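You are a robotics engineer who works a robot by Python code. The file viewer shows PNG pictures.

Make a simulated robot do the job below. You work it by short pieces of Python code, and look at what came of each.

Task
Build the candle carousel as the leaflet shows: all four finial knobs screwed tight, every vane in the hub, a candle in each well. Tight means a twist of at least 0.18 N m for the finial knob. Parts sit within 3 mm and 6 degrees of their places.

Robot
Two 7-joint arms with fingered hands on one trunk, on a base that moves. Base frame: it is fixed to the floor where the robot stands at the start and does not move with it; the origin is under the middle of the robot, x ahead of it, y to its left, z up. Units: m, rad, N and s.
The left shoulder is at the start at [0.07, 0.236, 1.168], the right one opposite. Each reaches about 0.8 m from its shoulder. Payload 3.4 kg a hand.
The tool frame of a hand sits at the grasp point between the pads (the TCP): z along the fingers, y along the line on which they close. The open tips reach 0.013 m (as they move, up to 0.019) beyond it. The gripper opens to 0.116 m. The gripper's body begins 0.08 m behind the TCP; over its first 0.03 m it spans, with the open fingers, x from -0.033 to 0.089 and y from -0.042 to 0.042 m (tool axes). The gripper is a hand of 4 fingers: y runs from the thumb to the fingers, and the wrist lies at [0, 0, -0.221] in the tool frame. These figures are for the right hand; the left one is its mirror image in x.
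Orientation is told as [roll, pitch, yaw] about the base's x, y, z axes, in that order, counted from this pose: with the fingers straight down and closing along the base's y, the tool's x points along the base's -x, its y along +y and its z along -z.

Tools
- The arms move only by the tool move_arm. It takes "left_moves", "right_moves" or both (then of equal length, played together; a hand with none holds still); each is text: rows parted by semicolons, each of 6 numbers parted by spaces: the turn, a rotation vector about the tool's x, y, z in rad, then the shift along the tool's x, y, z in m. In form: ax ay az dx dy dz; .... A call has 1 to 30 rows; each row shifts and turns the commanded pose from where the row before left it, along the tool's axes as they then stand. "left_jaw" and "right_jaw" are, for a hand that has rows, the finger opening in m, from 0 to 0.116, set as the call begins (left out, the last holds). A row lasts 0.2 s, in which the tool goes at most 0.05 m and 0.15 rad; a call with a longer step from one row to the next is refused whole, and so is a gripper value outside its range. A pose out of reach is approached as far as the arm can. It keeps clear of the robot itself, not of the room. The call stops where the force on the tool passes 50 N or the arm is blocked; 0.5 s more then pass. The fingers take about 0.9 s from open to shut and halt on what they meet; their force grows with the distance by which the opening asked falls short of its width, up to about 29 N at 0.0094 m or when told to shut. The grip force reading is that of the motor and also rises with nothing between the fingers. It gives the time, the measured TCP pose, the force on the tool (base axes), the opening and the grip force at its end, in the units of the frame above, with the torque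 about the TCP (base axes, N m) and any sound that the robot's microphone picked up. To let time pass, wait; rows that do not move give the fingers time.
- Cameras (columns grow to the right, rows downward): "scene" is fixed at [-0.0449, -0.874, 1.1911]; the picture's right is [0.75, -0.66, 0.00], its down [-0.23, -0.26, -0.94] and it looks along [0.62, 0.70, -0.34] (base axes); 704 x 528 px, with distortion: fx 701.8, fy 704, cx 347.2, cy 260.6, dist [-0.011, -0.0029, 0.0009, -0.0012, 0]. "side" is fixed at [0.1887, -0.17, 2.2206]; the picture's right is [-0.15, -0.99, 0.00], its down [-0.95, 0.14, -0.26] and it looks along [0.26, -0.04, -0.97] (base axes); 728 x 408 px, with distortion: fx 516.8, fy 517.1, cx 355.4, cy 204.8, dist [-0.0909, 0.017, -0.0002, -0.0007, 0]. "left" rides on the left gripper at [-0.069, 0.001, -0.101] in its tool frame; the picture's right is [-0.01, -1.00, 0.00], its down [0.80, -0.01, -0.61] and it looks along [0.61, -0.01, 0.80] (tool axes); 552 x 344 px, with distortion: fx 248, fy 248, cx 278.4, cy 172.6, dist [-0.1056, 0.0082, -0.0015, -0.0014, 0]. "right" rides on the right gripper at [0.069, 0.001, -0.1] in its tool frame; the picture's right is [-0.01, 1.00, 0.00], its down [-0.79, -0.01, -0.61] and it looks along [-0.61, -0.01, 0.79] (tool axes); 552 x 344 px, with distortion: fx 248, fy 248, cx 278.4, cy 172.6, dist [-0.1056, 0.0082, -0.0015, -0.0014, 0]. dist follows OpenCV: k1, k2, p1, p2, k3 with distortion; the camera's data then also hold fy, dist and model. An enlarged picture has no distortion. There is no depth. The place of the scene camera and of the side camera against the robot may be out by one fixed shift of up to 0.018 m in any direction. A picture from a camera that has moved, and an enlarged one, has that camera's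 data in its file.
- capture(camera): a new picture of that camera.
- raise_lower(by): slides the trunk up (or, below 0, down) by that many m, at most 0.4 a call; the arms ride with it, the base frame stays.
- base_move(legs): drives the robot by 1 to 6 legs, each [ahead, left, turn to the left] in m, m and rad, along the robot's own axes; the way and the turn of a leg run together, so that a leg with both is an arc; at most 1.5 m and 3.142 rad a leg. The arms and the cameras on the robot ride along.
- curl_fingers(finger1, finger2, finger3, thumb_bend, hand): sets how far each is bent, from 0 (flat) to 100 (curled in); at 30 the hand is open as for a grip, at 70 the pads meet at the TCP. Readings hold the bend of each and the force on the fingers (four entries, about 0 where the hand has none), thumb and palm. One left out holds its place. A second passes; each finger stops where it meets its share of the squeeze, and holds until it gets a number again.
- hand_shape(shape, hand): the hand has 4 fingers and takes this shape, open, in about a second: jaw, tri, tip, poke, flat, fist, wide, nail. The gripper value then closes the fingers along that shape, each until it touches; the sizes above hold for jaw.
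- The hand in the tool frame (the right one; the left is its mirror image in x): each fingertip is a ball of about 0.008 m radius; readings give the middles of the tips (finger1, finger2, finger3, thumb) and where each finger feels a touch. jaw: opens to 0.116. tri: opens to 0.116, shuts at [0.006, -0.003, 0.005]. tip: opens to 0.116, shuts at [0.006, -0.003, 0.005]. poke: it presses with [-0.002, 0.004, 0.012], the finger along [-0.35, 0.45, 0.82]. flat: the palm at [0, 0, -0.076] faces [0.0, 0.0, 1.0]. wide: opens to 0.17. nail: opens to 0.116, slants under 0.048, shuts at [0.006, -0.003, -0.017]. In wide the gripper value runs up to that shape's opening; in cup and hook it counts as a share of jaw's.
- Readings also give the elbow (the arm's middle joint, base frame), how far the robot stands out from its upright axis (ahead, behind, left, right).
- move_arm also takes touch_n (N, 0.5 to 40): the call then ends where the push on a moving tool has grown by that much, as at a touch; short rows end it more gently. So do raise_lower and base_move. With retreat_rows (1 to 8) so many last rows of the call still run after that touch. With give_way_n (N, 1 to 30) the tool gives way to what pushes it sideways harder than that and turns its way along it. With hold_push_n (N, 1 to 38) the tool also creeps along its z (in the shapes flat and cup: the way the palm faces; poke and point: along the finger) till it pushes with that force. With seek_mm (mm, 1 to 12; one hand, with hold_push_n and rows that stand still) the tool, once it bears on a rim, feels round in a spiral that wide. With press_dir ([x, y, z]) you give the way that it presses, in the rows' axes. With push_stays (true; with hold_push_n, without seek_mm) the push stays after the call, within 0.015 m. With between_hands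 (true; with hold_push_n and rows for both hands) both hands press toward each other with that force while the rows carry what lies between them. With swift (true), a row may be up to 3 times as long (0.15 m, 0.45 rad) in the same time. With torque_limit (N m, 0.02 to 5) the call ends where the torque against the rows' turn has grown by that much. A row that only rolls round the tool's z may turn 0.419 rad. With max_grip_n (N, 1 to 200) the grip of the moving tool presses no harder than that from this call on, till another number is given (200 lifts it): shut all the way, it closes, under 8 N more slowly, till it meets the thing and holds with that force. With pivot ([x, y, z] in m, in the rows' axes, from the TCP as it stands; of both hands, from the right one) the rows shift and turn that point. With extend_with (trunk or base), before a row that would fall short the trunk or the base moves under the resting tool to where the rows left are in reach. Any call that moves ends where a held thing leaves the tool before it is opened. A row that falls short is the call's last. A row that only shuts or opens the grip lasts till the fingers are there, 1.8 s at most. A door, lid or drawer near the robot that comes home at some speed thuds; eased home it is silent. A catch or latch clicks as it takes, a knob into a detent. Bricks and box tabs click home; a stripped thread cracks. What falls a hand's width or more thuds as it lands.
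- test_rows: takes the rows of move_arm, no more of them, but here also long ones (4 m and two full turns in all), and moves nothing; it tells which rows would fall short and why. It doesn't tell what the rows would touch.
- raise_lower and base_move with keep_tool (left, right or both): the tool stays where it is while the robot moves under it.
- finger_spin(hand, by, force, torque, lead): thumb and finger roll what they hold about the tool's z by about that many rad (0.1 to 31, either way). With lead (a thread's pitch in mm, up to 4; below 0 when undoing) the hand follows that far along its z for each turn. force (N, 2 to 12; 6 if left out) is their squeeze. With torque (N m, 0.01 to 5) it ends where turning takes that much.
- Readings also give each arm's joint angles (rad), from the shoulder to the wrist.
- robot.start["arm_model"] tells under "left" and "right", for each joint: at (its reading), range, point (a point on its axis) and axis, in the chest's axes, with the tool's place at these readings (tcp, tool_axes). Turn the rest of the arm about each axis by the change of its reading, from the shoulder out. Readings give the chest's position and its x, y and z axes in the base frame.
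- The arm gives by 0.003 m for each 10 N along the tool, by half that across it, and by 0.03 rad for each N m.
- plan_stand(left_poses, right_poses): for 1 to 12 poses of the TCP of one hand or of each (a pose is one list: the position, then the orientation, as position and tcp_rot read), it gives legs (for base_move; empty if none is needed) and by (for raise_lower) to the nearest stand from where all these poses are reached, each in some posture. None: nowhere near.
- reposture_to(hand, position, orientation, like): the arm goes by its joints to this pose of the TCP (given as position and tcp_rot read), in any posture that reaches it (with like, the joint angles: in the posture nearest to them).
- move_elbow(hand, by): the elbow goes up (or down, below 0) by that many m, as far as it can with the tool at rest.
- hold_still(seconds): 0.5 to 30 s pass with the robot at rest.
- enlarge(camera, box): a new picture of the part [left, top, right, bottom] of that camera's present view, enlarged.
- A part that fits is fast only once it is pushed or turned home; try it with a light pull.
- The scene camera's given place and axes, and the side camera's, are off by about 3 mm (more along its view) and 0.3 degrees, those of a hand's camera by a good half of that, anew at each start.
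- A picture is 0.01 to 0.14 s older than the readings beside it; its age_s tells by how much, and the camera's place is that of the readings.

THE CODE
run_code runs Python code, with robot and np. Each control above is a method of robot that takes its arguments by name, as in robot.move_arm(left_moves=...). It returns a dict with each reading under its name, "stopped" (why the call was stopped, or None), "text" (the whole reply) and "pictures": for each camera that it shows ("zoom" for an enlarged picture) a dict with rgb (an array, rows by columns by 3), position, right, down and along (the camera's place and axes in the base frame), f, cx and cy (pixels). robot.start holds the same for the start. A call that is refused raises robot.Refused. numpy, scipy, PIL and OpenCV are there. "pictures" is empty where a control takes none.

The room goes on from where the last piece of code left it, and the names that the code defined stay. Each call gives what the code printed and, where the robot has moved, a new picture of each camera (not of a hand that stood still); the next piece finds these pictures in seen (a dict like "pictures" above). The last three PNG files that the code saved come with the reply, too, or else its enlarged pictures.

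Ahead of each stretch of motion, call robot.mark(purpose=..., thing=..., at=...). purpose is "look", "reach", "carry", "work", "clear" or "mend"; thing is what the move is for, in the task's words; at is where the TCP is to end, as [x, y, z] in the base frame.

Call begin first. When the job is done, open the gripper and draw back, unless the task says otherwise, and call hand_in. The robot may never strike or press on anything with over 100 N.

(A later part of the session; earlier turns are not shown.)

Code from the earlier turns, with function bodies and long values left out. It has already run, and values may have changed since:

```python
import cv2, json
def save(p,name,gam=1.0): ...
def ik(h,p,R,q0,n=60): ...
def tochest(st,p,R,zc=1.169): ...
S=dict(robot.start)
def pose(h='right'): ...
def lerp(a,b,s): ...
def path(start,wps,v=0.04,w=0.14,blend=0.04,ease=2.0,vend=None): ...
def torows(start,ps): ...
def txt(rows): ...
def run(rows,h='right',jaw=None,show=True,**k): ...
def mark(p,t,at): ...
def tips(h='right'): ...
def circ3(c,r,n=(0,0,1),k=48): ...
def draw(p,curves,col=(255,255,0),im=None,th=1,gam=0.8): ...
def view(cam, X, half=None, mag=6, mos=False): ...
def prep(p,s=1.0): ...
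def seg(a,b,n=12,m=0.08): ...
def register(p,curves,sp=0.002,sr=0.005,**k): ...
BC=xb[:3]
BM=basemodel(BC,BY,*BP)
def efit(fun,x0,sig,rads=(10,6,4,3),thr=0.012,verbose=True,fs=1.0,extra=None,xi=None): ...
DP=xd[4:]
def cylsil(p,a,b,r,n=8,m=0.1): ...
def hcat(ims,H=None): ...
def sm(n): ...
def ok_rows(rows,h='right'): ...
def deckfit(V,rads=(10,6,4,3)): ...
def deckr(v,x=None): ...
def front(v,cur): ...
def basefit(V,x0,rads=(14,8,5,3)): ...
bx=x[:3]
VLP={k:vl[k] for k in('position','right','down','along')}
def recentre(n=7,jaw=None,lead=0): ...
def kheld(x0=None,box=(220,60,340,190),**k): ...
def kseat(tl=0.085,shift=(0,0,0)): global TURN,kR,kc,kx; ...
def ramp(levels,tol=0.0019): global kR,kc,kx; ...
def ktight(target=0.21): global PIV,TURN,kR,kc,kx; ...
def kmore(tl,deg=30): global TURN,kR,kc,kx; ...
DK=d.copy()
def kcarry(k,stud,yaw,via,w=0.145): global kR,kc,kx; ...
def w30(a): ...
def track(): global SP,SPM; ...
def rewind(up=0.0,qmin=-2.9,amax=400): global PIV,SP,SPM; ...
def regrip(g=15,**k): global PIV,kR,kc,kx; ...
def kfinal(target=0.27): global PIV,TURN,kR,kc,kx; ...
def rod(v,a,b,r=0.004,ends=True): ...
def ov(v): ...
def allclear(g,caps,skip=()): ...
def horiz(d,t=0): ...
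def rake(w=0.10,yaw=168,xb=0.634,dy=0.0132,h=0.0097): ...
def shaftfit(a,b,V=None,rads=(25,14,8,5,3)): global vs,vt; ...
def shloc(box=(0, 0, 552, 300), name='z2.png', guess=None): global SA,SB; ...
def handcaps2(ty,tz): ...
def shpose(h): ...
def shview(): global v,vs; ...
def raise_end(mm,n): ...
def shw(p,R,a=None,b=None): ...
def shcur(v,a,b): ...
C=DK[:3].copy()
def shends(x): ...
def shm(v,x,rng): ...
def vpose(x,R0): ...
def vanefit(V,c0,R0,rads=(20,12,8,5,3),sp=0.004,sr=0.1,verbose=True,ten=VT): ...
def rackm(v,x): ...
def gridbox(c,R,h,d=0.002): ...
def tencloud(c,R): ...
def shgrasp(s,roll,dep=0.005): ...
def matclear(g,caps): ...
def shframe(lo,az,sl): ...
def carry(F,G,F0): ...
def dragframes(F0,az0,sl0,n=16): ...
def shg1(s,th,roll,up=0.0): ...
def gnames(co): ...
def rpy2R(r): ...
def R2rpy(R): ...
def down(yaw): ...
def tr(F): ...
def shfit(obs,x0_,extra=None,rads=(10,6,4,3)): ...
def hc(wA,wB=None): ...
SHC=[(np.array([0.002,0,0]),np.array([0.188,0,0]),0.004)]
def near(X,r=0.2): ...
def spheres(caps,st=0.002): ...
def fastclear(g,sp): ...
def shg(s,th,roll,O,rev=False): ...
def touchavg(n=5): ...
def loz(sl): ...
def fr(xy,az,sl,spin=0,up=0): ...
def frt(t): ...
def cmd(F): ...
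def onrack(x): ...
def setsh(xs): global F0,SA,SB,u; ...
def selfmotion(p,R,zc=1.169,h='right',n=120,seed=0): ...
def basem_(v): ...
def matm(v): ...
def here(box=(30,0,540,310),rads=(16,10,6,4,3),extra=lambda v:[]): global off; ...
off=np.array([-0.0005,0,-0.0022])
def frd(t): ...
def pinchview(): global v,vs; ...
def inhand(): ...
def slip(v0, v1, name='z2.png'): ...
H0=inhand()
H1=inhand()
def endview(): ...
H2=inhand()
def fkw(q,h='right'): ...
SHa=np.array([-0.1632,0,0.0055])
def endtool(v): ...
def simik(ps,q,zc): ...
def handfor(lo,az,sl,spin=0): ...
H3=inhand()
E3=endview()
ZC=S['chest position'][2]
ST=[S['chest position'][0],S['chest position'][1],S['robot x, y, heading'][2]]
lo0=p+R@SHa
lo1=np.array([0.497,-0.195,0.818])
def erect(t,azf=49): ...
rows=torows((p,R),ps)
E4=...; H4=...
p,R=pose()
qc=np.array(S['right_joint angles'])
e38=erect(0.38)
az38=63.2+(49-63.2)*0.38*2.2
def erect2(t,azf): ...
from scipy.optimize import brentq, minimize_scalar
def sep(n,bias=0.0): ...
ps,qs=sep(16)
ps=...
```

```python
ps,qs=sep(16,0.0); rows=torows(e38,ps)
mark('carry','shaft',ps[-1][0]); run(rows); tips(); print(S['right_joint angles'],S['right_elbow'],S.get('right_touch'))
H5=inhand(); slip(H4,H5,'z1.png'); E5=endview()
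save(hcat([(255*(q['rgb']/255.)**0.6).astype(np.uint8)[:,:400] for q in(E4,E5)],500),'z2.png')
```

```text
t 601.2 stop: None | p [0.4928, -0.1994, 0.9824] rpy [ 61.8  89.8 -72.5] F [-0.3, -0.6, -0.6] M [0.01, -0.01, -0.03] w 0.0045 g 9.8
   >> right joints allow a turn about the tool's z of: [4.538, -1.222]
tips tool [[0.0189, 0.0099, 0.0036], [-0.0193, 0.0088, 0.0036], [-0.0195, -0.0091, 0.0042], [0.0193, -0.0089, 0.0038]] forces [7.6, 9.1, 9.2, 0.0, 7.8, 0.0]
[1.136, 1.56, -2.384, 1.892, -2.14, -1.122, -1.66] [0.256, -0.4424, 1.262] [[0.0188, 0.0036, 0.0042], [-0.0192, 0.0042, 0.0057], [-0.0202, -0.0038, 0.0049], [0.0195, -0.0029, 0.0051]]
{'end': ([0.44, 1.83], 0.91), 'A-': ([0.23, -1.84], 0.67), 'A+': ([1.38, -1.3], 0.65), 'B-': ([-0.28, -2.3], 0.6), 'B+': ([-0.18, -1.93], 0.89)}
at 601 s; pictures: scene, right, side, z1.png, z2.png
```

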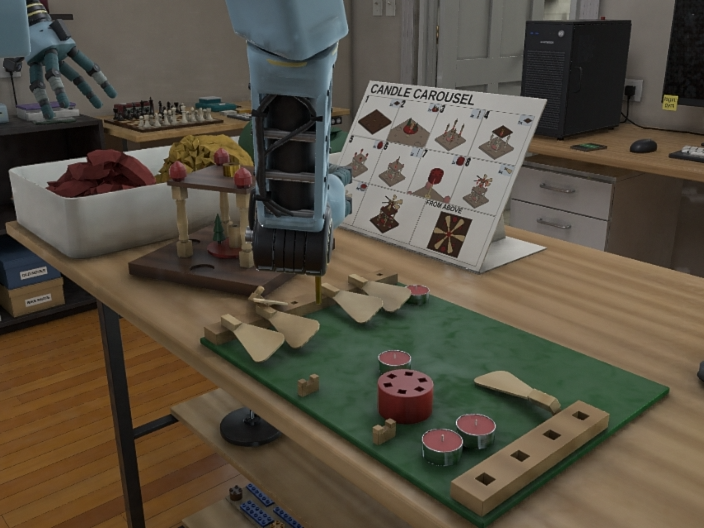

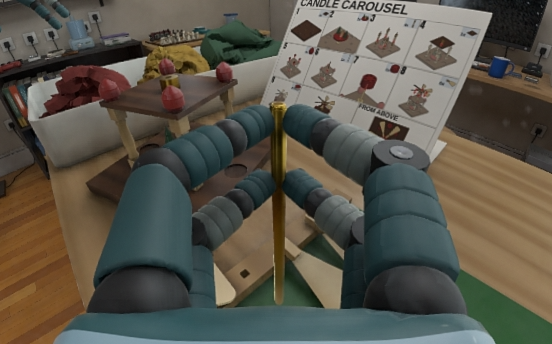

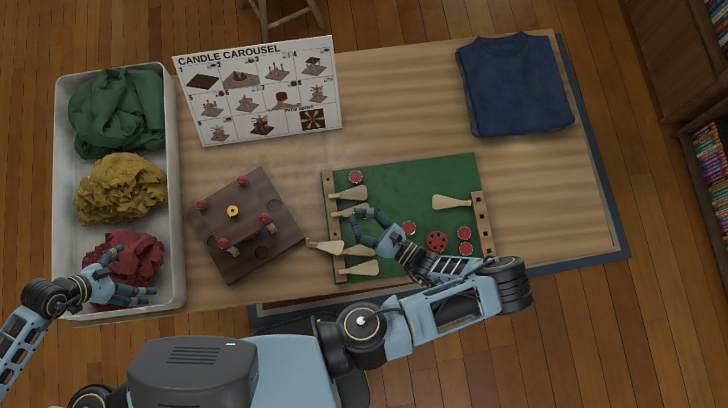

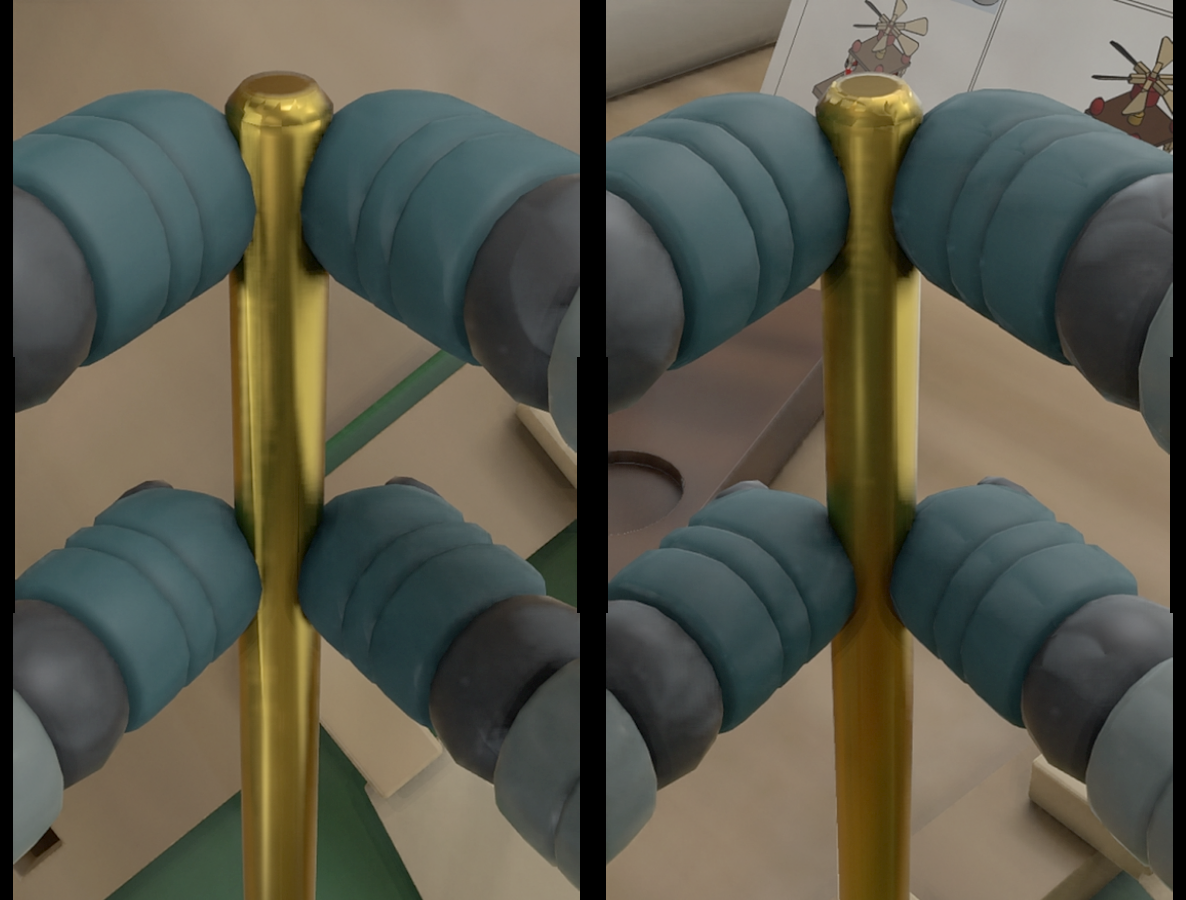

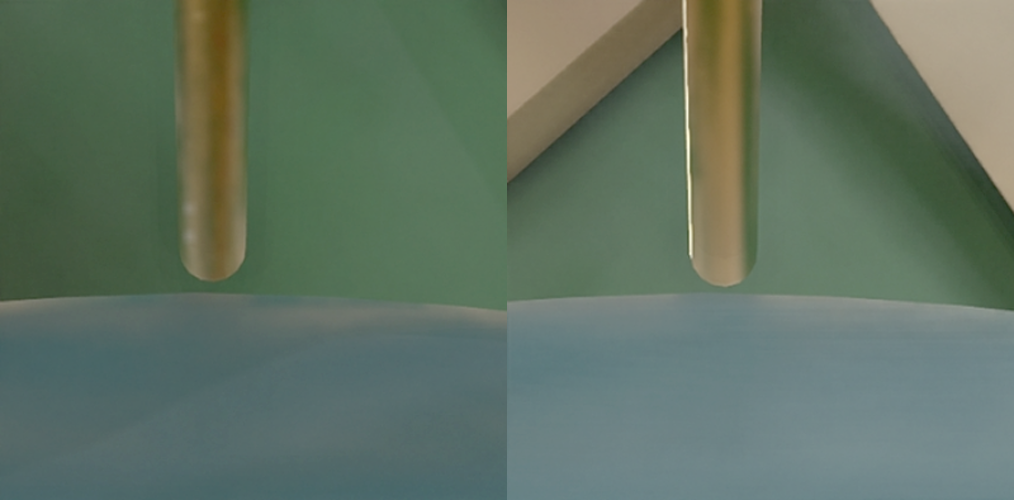

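```python
T=touchavg(6)
def padmask(v):
    im=cv2.GaussianBlur(v['rgb'].astype(np.float32),(0,0),1.2); return ((im[...,2]-im[...,0])/(im.sum(2)+20)>0.02).astype(np.uint8)
def outl(v0,v1,name='z1.png'):
    im=(255*(v1['rgb']/255.)**0.7).astype(np.uint8).copy()
    im=cv2.resize(im,None,fx=2,fy=2,interpolation=cv2.INTER_CUBIC); m=cv2.resize(padmask(v0).astype(np.float32),None,fx=2,fy=2)>0.5
    cs,_=cv2.findContours(m.astype(np.uint8),cv2.RETR_LIST,cv2.CHAIN_APPROX_NONE); cv2.drawContours(im,[c for c in cs if len(c)>200],-1,(255,0,255),1); save(im[100:1500],name)
def gaps(v):
    m=padmask(v); c=m.shape[1]//2-18; out=[]
    for y0,y1 in((150,280),(520,650)):
        g=[(np.argmax(m[y,c:]>0)+np.argmax(m[y,:c][::-1]>0),y) for y in range(y0,y1)]; out.append(min(g)[0])
    return out
H5=inhand(); print([gaps(h) for h in(H0,H1,H2,H3,H4,H5)], H5['rgb'].shape); outl(H1,H5)
```

```text
touch mm [[19.23, 4.4, 4.77], [-19.22, 3.72, 5.15], [-18.58, -4.38, 4.9], [19.05, -3.08, 5.05]] sd 0.37
tips [[18.9, 9.9, 3.6], [-19.3, 8.8, 3.6], [-19.5, -9.1, 4.2], [19.3, -8.9, 3.8]] [7.6, 9.1, 9.4, 0.1, 7.8, 0.1]
[[np.int64(49), np.int64(43)], [np.int64(49), np.int64(40)], [np.int64(49), np.int64(41)], [np.int64(47), np.int64(40)], [np.int64(47), np.int64(38)], [np.int64(43), np.int64(35)]] (1296, 593, 3)
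at 604 s; pictures: scene, side, z1.png
```

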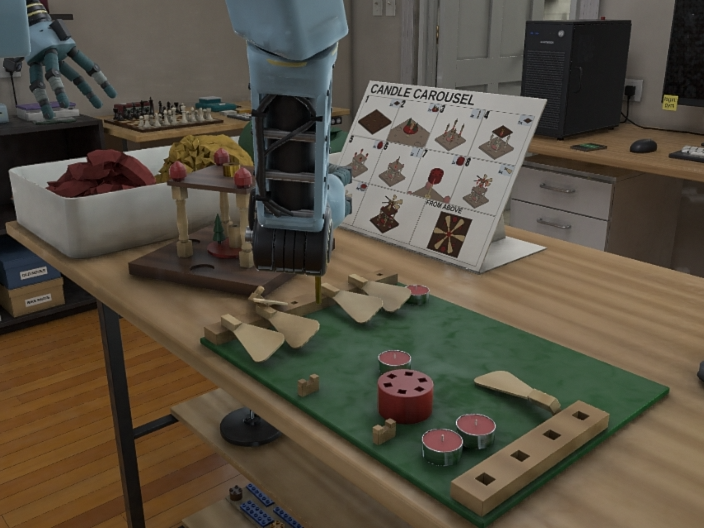

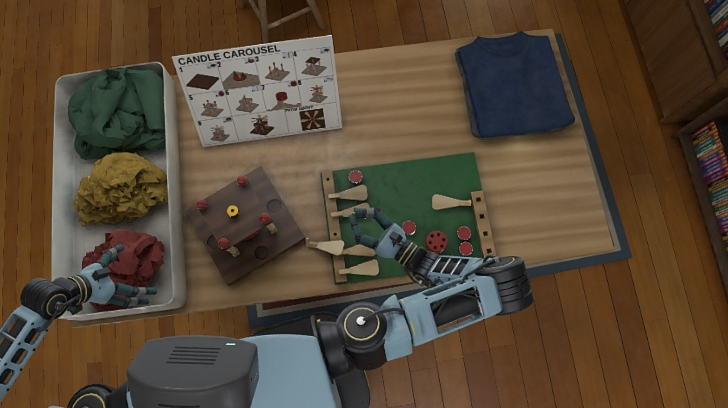

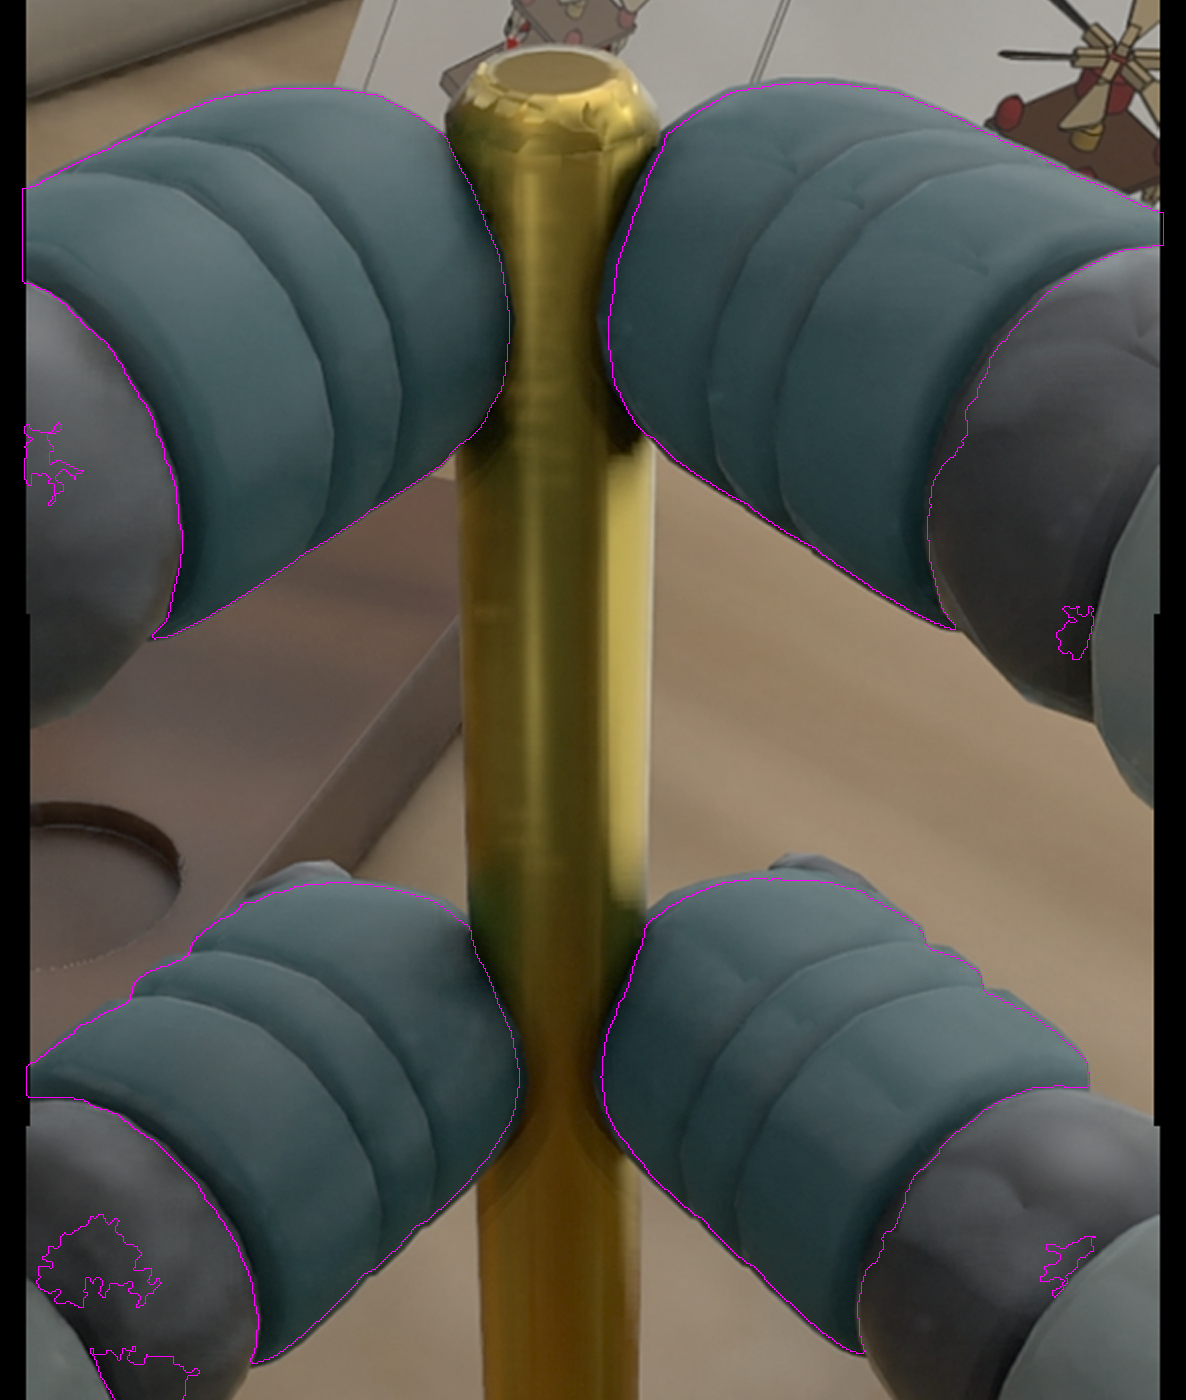

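```python
p,R=pose(); qc=np.array(S['right_joint angles'])
for hd in (90,100,108,114):
    Rh=horiz(hd); hv=(np.r_[DK[:2],0.976]-Rh@SHa,Rh)
    ps=path((p,R),[(p+[0.035,0.06,0.15],lerp((p,R),hv,0.2)[1],0.06),(hv[0]+[0.005,-0.07,0.008],lerp((p,R),hv,0.85)[1],0.04),hv],v=0.03,w=0.11)
    dn=[(hv[0]-[0,0,d],Rh) for d in (0.05,0.1,0.16)]
    o=simik(ps+dn,qc,ZC)
    print(hd,len(ps),[(z,allclear((np.r_[hv[0][:2],z],Rh),hc(0.016))[0]) for z in (0.995,0.985,0.978)],np.round(o[[len(ps)-1,-1],:],2).tolist())
    print('   ',robot.test_rows(right_moves=txt(torows((p,R),ps+dn)))['text'][:160].split('\n')[0], min(allclear((q[0]+q[1]@SHa,q[1]),SHC)[0][1] for q in ps))
```

```text
90 16 [(0.995, ('knobs', 4.9)), (0.985, ('knobs', -4.1)), (0.978, ('knobs', -11.0))] [[1.36, 0.98, -1.8, 1.84, -2.81, -0.6, -0.65, 0.0], [1.01, 0.73, -1.79, 1.39, -2.78, -0.84, -0.93, 0.0]]
    every row is in reach 34.9
100 16 [(0.995, ('knobs', 8.2)), (0.985, ('knobs', 0.3)), (0.978, ('knobs', -4.9))] [[1.54, 0.84, -2.01, 1.66, -2.77, -0.86, -0.62, 0.0], [1.16, 0.59, -2.01, 1.19, -2.75, -1.08, -0.86, 0.0]]
    every row is in reach 35.0
108 16 [(0.995, ('knobs', 12.5)), (0.985, ('knobs', 5.1)), (0.978, ('knobs', 0.2))] [[1.74, 0.65, -2.32, 1.5, -2.57, -1.12, -0.71, 0.0], [1.28, 0.4, -2.3, 0.98, -2.56, -1.32, -0.88, 0.0]]
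    every row is in reach 35.1
114 17 [(0.995, ('knobs', 15.5)), (0.985, ('knobs', 8.5)), (0.978, ('knobs', 3.5))] [[-1.1, 2.52, 0.54, 1.68, -2.43, -1.13, -0.77, 0.05], [-1.1, 2.52, 0.35, 1.83, -2.37, -0.93, -1.03, 0.14]]
    every row is in reach 35.0
at 604 s; pictures: scene, side
```

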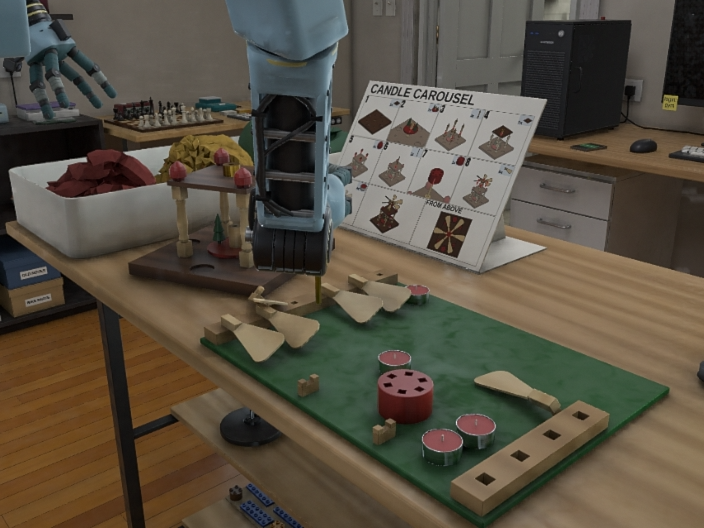

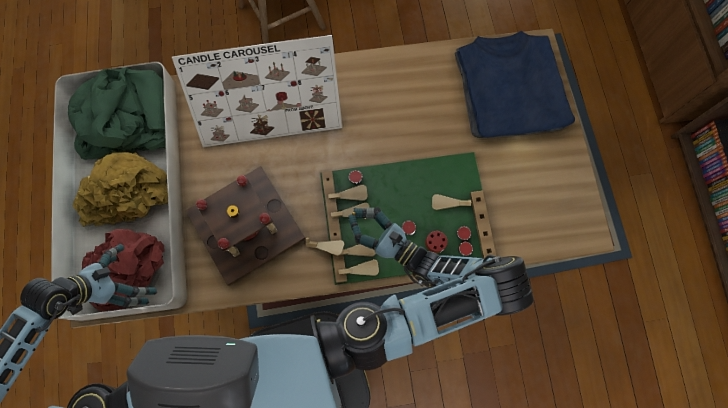

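```python
hd=98; Rh=horiz(hd); hv=(np.r_[DK[:2],0.976]-Rh@SHa,Rh); best=[]
for a1 in (0.0,0.1,0.2,0.35):
  for a2 in (0.5,0.7,0.85):
    for w1 in ([0.035,0.06,0.15],[0.06,0.10,0.14],[0.03,0.12,0.13]):
        ps=path((p,R),[(p+w1,lerp((p,R),hv,a1)[1],0.06),(hv[0]+[0.0,-0.07,0.008],lerp((p,R),hv,a2)[1],0.04),hv],v=0.028,w=0.09,ease=3)
        o=simik(ps,qc,ZC); d=np.diff(np.vstack([qc,qc,o[:,:7],o[-1,:7]]),2,axis=0)
        best.append((round(np.abs(d).max(),3),a1,a2,w1,len(ps),round(o[:,4].min(),2),round(o[:,7].max(),4),min(allclear((q[0]+q[1]@SHa,q[1]),SHC)[0][1] for q in ps)))
best.sort(key=lambda b:b[0]); print(*best[:6],sep='\n')
_,a1,a2,w1,*_=best[0]
ps=path((p,R),[(p+w1,lerp((p,R),hv,a1)[1],0.06),(hv[0]+[0.0,-0.07,0.008],lerp((p,R),hv,a2)[1],0.04),hv],v=0.028,w=0.09,ease=3)
print(np.round(simik(ps,qc,ZC)[::2],2)); rows=torows((p,R),ps)
print(robot.test_rows(right_moves=txt(torows((p,R),ps+[(hv[0]-[0,0,d],Rh) for d in (0.05,0.1,0.16)])))['text'][:160])
```

```text
(np.float64(0.03), 0.2, 0.7, [0.06, 0.1, 0.14], 18, np.float64(-2.8), np.float64(0.0002), 33.1)
(np.float64(0.03), 0.35, 0.7, [0.03, 0.12, 0.13], 17, np.float64(-2.81), np.float64(0.0001), 28.4)
(np.float64(0.032), 0.35, 0.7, [0.06, 0.1, 0.14], 17, np.float64(-2.81), np.float64(0.0001), 32.8)
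(np.float64(0.035), 0.2, 0.7, [0.03, 0.12, 0.13], 18, np.float64(-2.78), np.float64(0.0001), 27.5)
(np.float64(0.037), 0.1, 0.5, [0.06, 0.1, 0.14], 19, np.float64(-2.66), np.float64(0.0001), 33.6)
(np.float64(0.039), 0.1, 0.7, [0.06, 0.1, 0.14], 19, np.float64(-2.78), np.float64(0.0001), 33.6)
[[ 1.15  1.58 -2.37  1.91 -2.16 -1.09 -1.64  0.  ]
 [ 1.2   1.65 -2.31  2.   -2.22 -0.97 -1.57  0.  ]
 [ 1.26  1.71 -2.2   2.12 -2.3  -0.79 -1.46  0.  ]
 [ 1.31  1.72 -2.08  2.2  -2.36 -0.65 -1.32  0.  ]
 [ 1.35  1.63 -1.98  2.21 -2.46 -0.55 -1.14  0.  ]
 [ 1.39  1.46 -1.93  2.13 -2.6  -0.55 -0.94  0.  ]
 [ 1.45  1.26 -1.92  2.01 -2.71 -0.6  -0.77  0.  ]
 [ 1.49  1.05 -1.94  1.85 -2.77 -0.7  -0.66  0.  ]
 [ 1.5   0.91 -1.95  1.73 -2.8  -0.79 -0.62  0.  ]]
every row is in reach
right fingertips at the last pose, as now bent (base frame): [[0.575, 0.106, 0.999], [0.574, 0.106, 0.961], [0.556, 0.104, 0.961], [0.556,
at 604 s; pictures: scene, side
```

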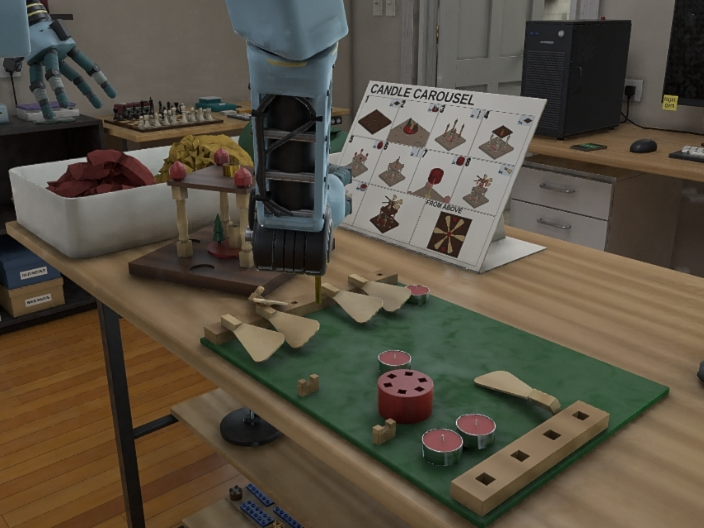

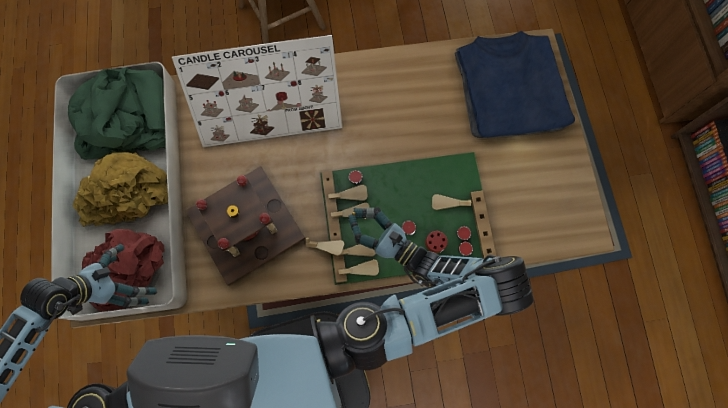

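```python
hv=(np.r_[DK[:2],0.971]-Rh@SHa,Rh)
ps=path((p,R),[(p+[0.06,0.10,0.14],lerp((p,R),hv,0.1)[1],0.06),(hv[0]+[0.0,-0.07,0.013],lerp((p,R),hv,0.55)[1],0.04),hv],v=0.027,w=0.085,ease=3); rows=torows((p,R),ps)
print(len(rows),min(allclear((q[0]+q[1]@SHa,q[1]),SHC)[0][1] for q in ps))
if ok_rows(rows):
    mark('carry','shaft',hv[0]); run(rows); tips(); print(S['right_joint angles'],S['right_elbow'],S.get('right_touch'))
    H6=inhand(); print(gaps(H6))
    p,R=pose(); a,b=shw(p,R)
    vs=view('scene',C+[0,0,0.04],half=(70,105),mag=5); prep(vs)
    vl=view('left',C+[0,0,0.04],half=(75,110),mag=4); vl['blur']=1.5; vl.update(VLP); prep(vl,1.5)
    save(hcat([draw(q,shcur(q,a,b)+deckr(q),gam=0.7) for q in (vs,vl)],1000),'z1.png')
```

```text
20 33.1
t 609.0 stop: None | p [0.566, 0.101, 1.136] rpy [-99.2  90.  178.7] F [0.4, 0.3, -1.1] M [0.02, 0.0, 0.0] w 0.0046 g 10.0
   >> right joints allow a turn about the tool's z of: [3.84, -2.269]
tips tool [[0.0181, 0.0087, 0.0042], [-0.0193, 0.0088, 0.0036], [-0.0195, -0.0091, 0.0042], [0.0193, -0.0089, 0.0038]] forces [7.3, 8.8, 8.8, 0.1, 7.2, 0.0]
[1.546, 0.855, -2.042, 1.696, -2.716, -0.822, -0.688] [0.4274, -0.3323, 1.2809] [[0.019, 0.0041, 0.0044], [-0.0191, 0.0041, 0.0038], [-0.0196, -0.0045, 0.0054], [0.0188, -0.0024, 0.006]]
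[np.int64(35), np.int64(30)]
at 609 s; pictures: scene, right, side, z1.png
```

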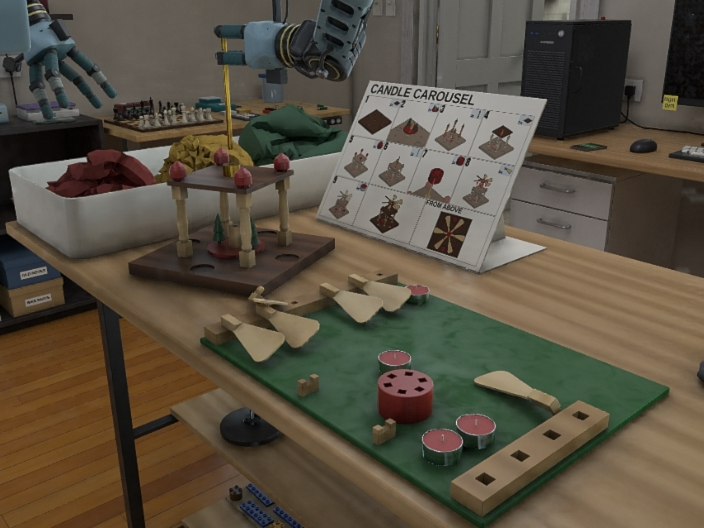

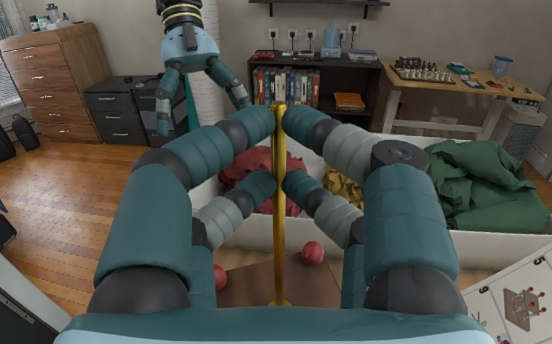

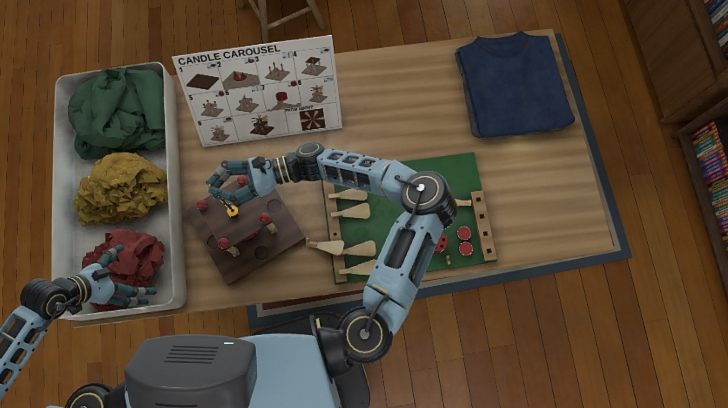

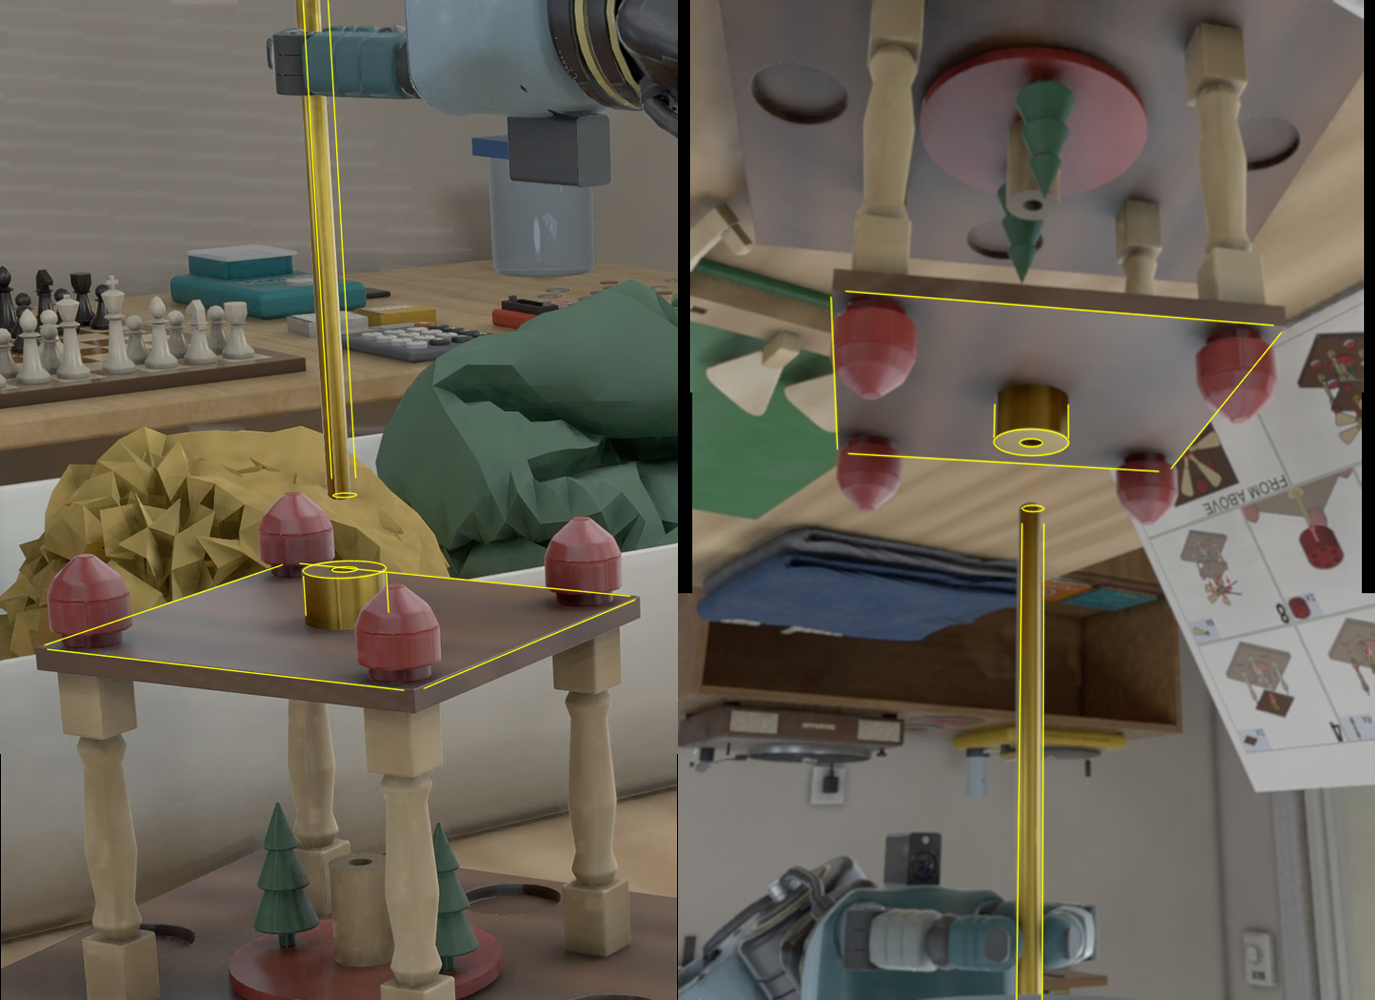

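```python
vs=view('scene',C+[0,0,0.0],half=(115,125),mag=5); prep(vs)
vl=view('left',C+[0,0,0.01],half=(95,125),mag=4); vl['blur']=1.5; vl.update(VLP); prep(vl,1.5)
bxn=basefit([vs],bx,rads=(8,5,3))
def postm(v,c): return [circ3(c,0.0095,k=24),circ3(c,0.0043,k=16)]+cylsil(v,c-[0,0,0.033],c-[0,0,0.002],0.0095)
vl=register(vl,front(vl,BM+deckr(vl)),sp=0.002,sr=0.004,rads=(12,7,4,3)); VLP={k:vl[k] for k in('position','right','down','along')}
bxn=basefit([vs,vl],bx,rads=(6,4,3)); dk=deckfit([vs,vl],rads=(8,5,3))
def bushm(v,c): return [circ3(c,DP[3],k=40),circ3(c,DP[4],k=16)]+cylsil(v,c-[0,0,DP[5]-0.001],c,DP[3])
BU=efit(lambda x:[(v,bushm(v,x)) for v in(vs,vl)],DK[:3]+[0,0,DP[5]],[0.002]*3,rads=(8,5,3))
PO=efit(lambda x:[(v,postm(v,x)) for v in(vs,vl)],np.r_[BC[:2],0.843],[0.002]*3,rads=(8,5,3))
def shline(x): 
    d=np.array([x[3],x[4],1.]); d/=np.linalg.norm(d); return x[:3],x[:3]+0.19*d,d
def shup(v,x,rng,end=True):
    a,b,d=shline(x); cur=[]
    for s0,s1 in rng: cur+=cylsil(v,a+d*s0,a+d*s1,0.004,n=24,m=0.01)
    if end: 
        y=np.cross(d,a-v['position']); y/=np.linalg.norm(y); t=np.cross(y,d); t*=np.sign(t@(v['position']-a)); cur.append(seg(a+0.0027*t-0.0015*y,a+0.0027*t+0.0015*y,4,0.0))
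    return cur
p,R=pose(); a,b=shw(p,R)
sx=efit(lambda x:[(vs,shup(vs,x,[(0.004,0.128)])),(vl,shup(vl,x,[(0.004,0.125)]))],np.r_[a+[-0.0015,0.001,0],0,0],[0.003]*3+[0.02]*2,rads=(10,6,4,3))
print('low end - bushing',1000*(sx[:3]-BU),'tilt deg',np.degrees(sx[3:]),'post-bushing',1000*(PO-BU))
save(hcat([draw(q,shup(q,sx,[(0.0,0.19)])+bushm(q,BU)+postm(q,PO),gam=0.7)[int(q['rgb'].shape[0]*0.05):,int(q['rgb'].shape[1]*0.3):int(q['rgb'].shape[1]*0.7)] for q in (vs,vl)],1200),'z1.png')
outl(H5,H6,'z2.png')
```

```text
base [-2.04  6.56] 1.52 [0.72]
fit n 358 med|r| 0.44 inl 0.91 x [-0.0009 -0.0013 -0.0009 -0.0009 -0.0023  0.0025] sd [0.0004 0.0003 0.0003 0.0007 0.0008 0.001 ]
base [-1.66  6.57] 1.51 [0.71, 0.56]
deck [-0.26  0.43  0.42] [-0.2  -0.01 -0.13] [0.76, 0.67]
fit n 139 med|r| 0.38 inl 0.93 x [0.5634 0.1075 0.9477] sd [0.0001 0.0002 0.0001]
fit n 88 med|r| 1.04 inl 0.66 x [0.5617 0.1071 0.8437] sd [0.0002 0.0002 0.0001]
fit n 101 med|r| 0.26 inl 0.94 x [ 0.5636  0.107   0.972  -0.0015  0.0068] sd [0.0002 0.0003 0.0002 0.002  0.0031]
low end - bushing [ 0.1472 -0.507  24.3812] tilt deg [-0.0842  0.3909] post-bushing [  -1.7638   -0.4628 -103.996 ]
at 609 s; pictures: z1.png, z2.png
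```

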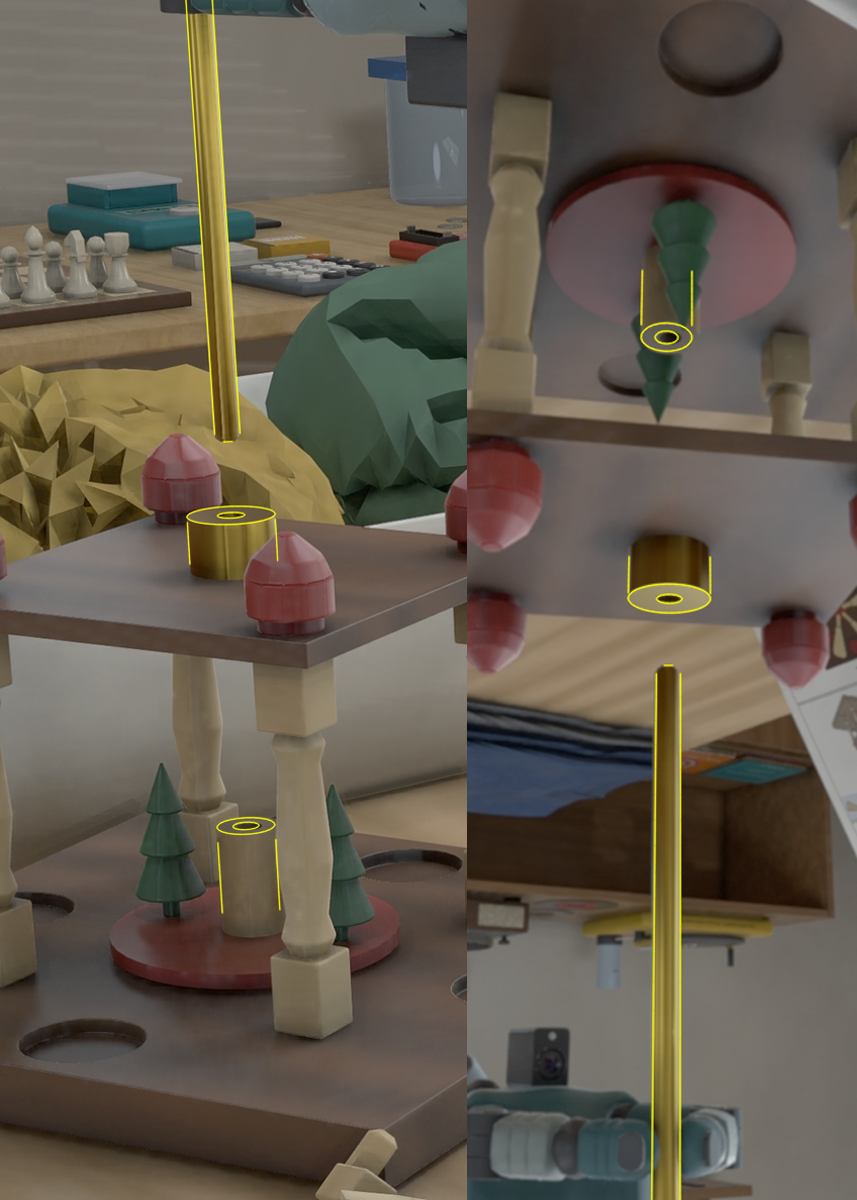

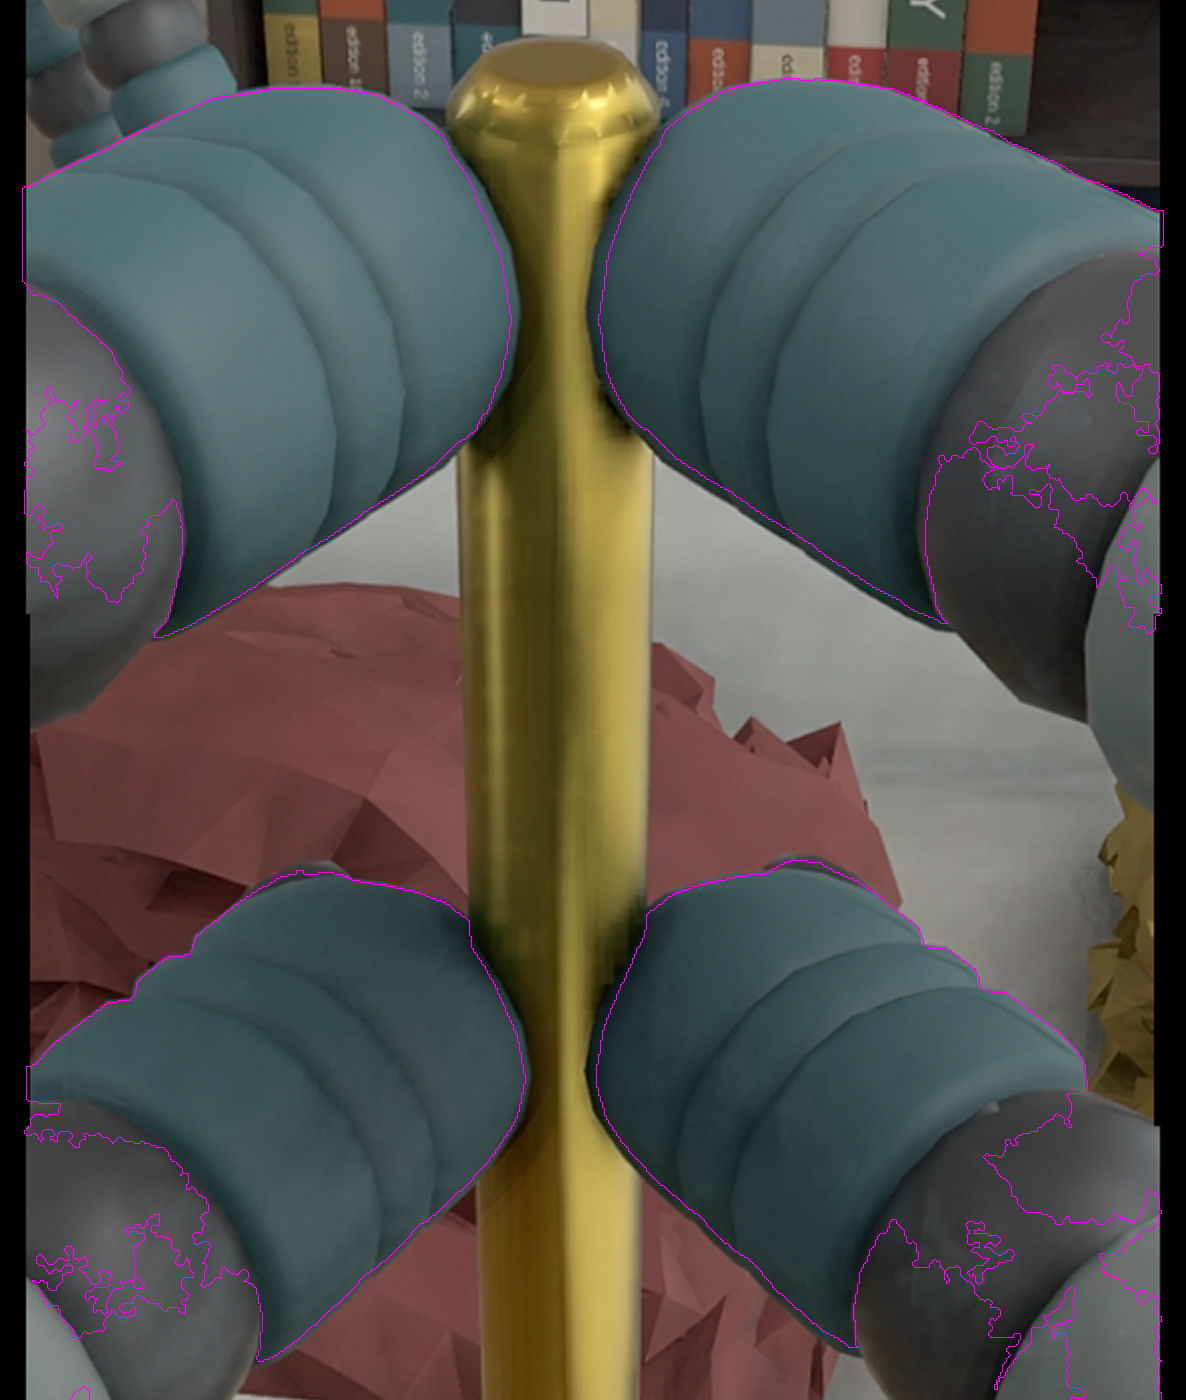

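```python
def postm(v,c,r=0.0105): return [circ3(c,r,k=24),circ3(c,0.0043,k=16)]+cylsil(v,c-[0,0,0.033],c-[0,0,0.002],r)
x=efit(lambda x:[(v,postm(v,x[:3],x[3])) for v in(vs,vl)],np.r_[BC[:2],0.843,0.0105],[0.002]*3+[0.001],rads=(8,5,3)); PO=x[:3]; PR=x[3]; print('post-bushing',1000*(PO-BU))
p,R=pose(); d=BU-sx[:3]
ps=[(p+[d[0],d[1],-0.008],R)]+[(p+[d[0],d[1],-z],R) for z in (0.016,0.024,0.032,0.040,0.046)]
mark('carry','shaft',ps[-1][0])
run(torows((p,R),ps),touch_n=2.5); tips()
def shsurvey(sx,rng):
    global vs,vl,BU
    vs=view('scene',C+[0,0,0.0],half=(75,125),mag=5); prep(vs)
    vl=view('left',C+[0,0,0.01],half=(65,125),mag=4); vl['blur']=1.5; vl.update(VLP); prep(vl,1.5)
    B_=efit(lambda x:[(v,bushm(v,x)[:1]+bushm(v,x)[2:]) for v in(vs,vl)],BU,[0.002]*3,rads=(8,5,3),verbose=False); print('bushing moved',np.round(1000*(B_-BU),2))
    x=efit(lambda x:[(v,shup(v,np.r_[x[:2],sx[2],x[2:]],rng,False)) for v in(vs,vl)],sx[[0,1,3,4]],[0.003]*2+[0.02]*2,rads=(10,6,4,3),verbose=False); s2=np.r_[x[:2],sx[2],x[2:]]
    at=lambda z:s2[:2]+s2[3:]*(z-s2[2])
    print('at bushing',np.round(1000*(at(0.935)-B_[:2]),2),'at post',np.round(1000*(at(0.843)-PO[:2]),2),'tilt',np.round(np.degrees(s2[3:]),2))
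    save(hcat([draw(q,shup(q,s2,[(0.0,0.19)])+bushm(q,B_)+postm(q,PO,PR),gam=0.7)[:,int(q['rgb'].shape[1]*0.2):int(q['rgb'].shape[1]*0.8)] for q in (vs,vl)],1200),'z1.png'); return s2
dzm=pose()[0][2]-p[2]; sx0=sx.copy(); sx=shsurvey(sx+np.r_[d[:2],dzm,0,0],[(0.03,0.125)]); print(sx, gaps(inhand()))
```

```text
fit n 91 med|r| 0.46 inl 0.84 x [0.5628 0.1072 0.8433 0.0107] sd [0.0002 0.0002 0.0001 0.0002]
post-bushing [  -0.6148   -0.3292 -104.3723]
t 611.1 stop: stopped in row 5 (right hand): the held thing left the tool; the commanded pose is now the measured one | p [0.5642, 0.1015, 1.1059] rpy [ -70.9   89.8 -152.9] F [0.3, -0.1, -0.3] M [-0.06, 0.02, -0.03] w 0.0 g 5.2
   >> right joints allow a turn about the tool's z of: [4.014, -2.269] / stopped in row 5 (right hand): the held thing left the tool; the commanded pose is now the measured one
tips tool [[0.0187, 0.0076, 0.0049], [-0.0191, 0.0072, 0.0035], [-0.0189, -0.0042, 0.0041], [0.0195, -0.0058, 0.0046]] forces [0.1, 0.5, 0.6, 0.1, 0.0, 0.0]
bushing moved [-0.02  0.15 -0.26]
at bushing [-0.19  0.9 ] at post [ 0.05 -1.9 ] tilt [0.22 2.05]
[0.5632 0.1088 0.9419 0.0038 0.0357] [np.int64(0), np.int64(0)]
at 611 s; pictures: scene, right, side, z1.png
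```

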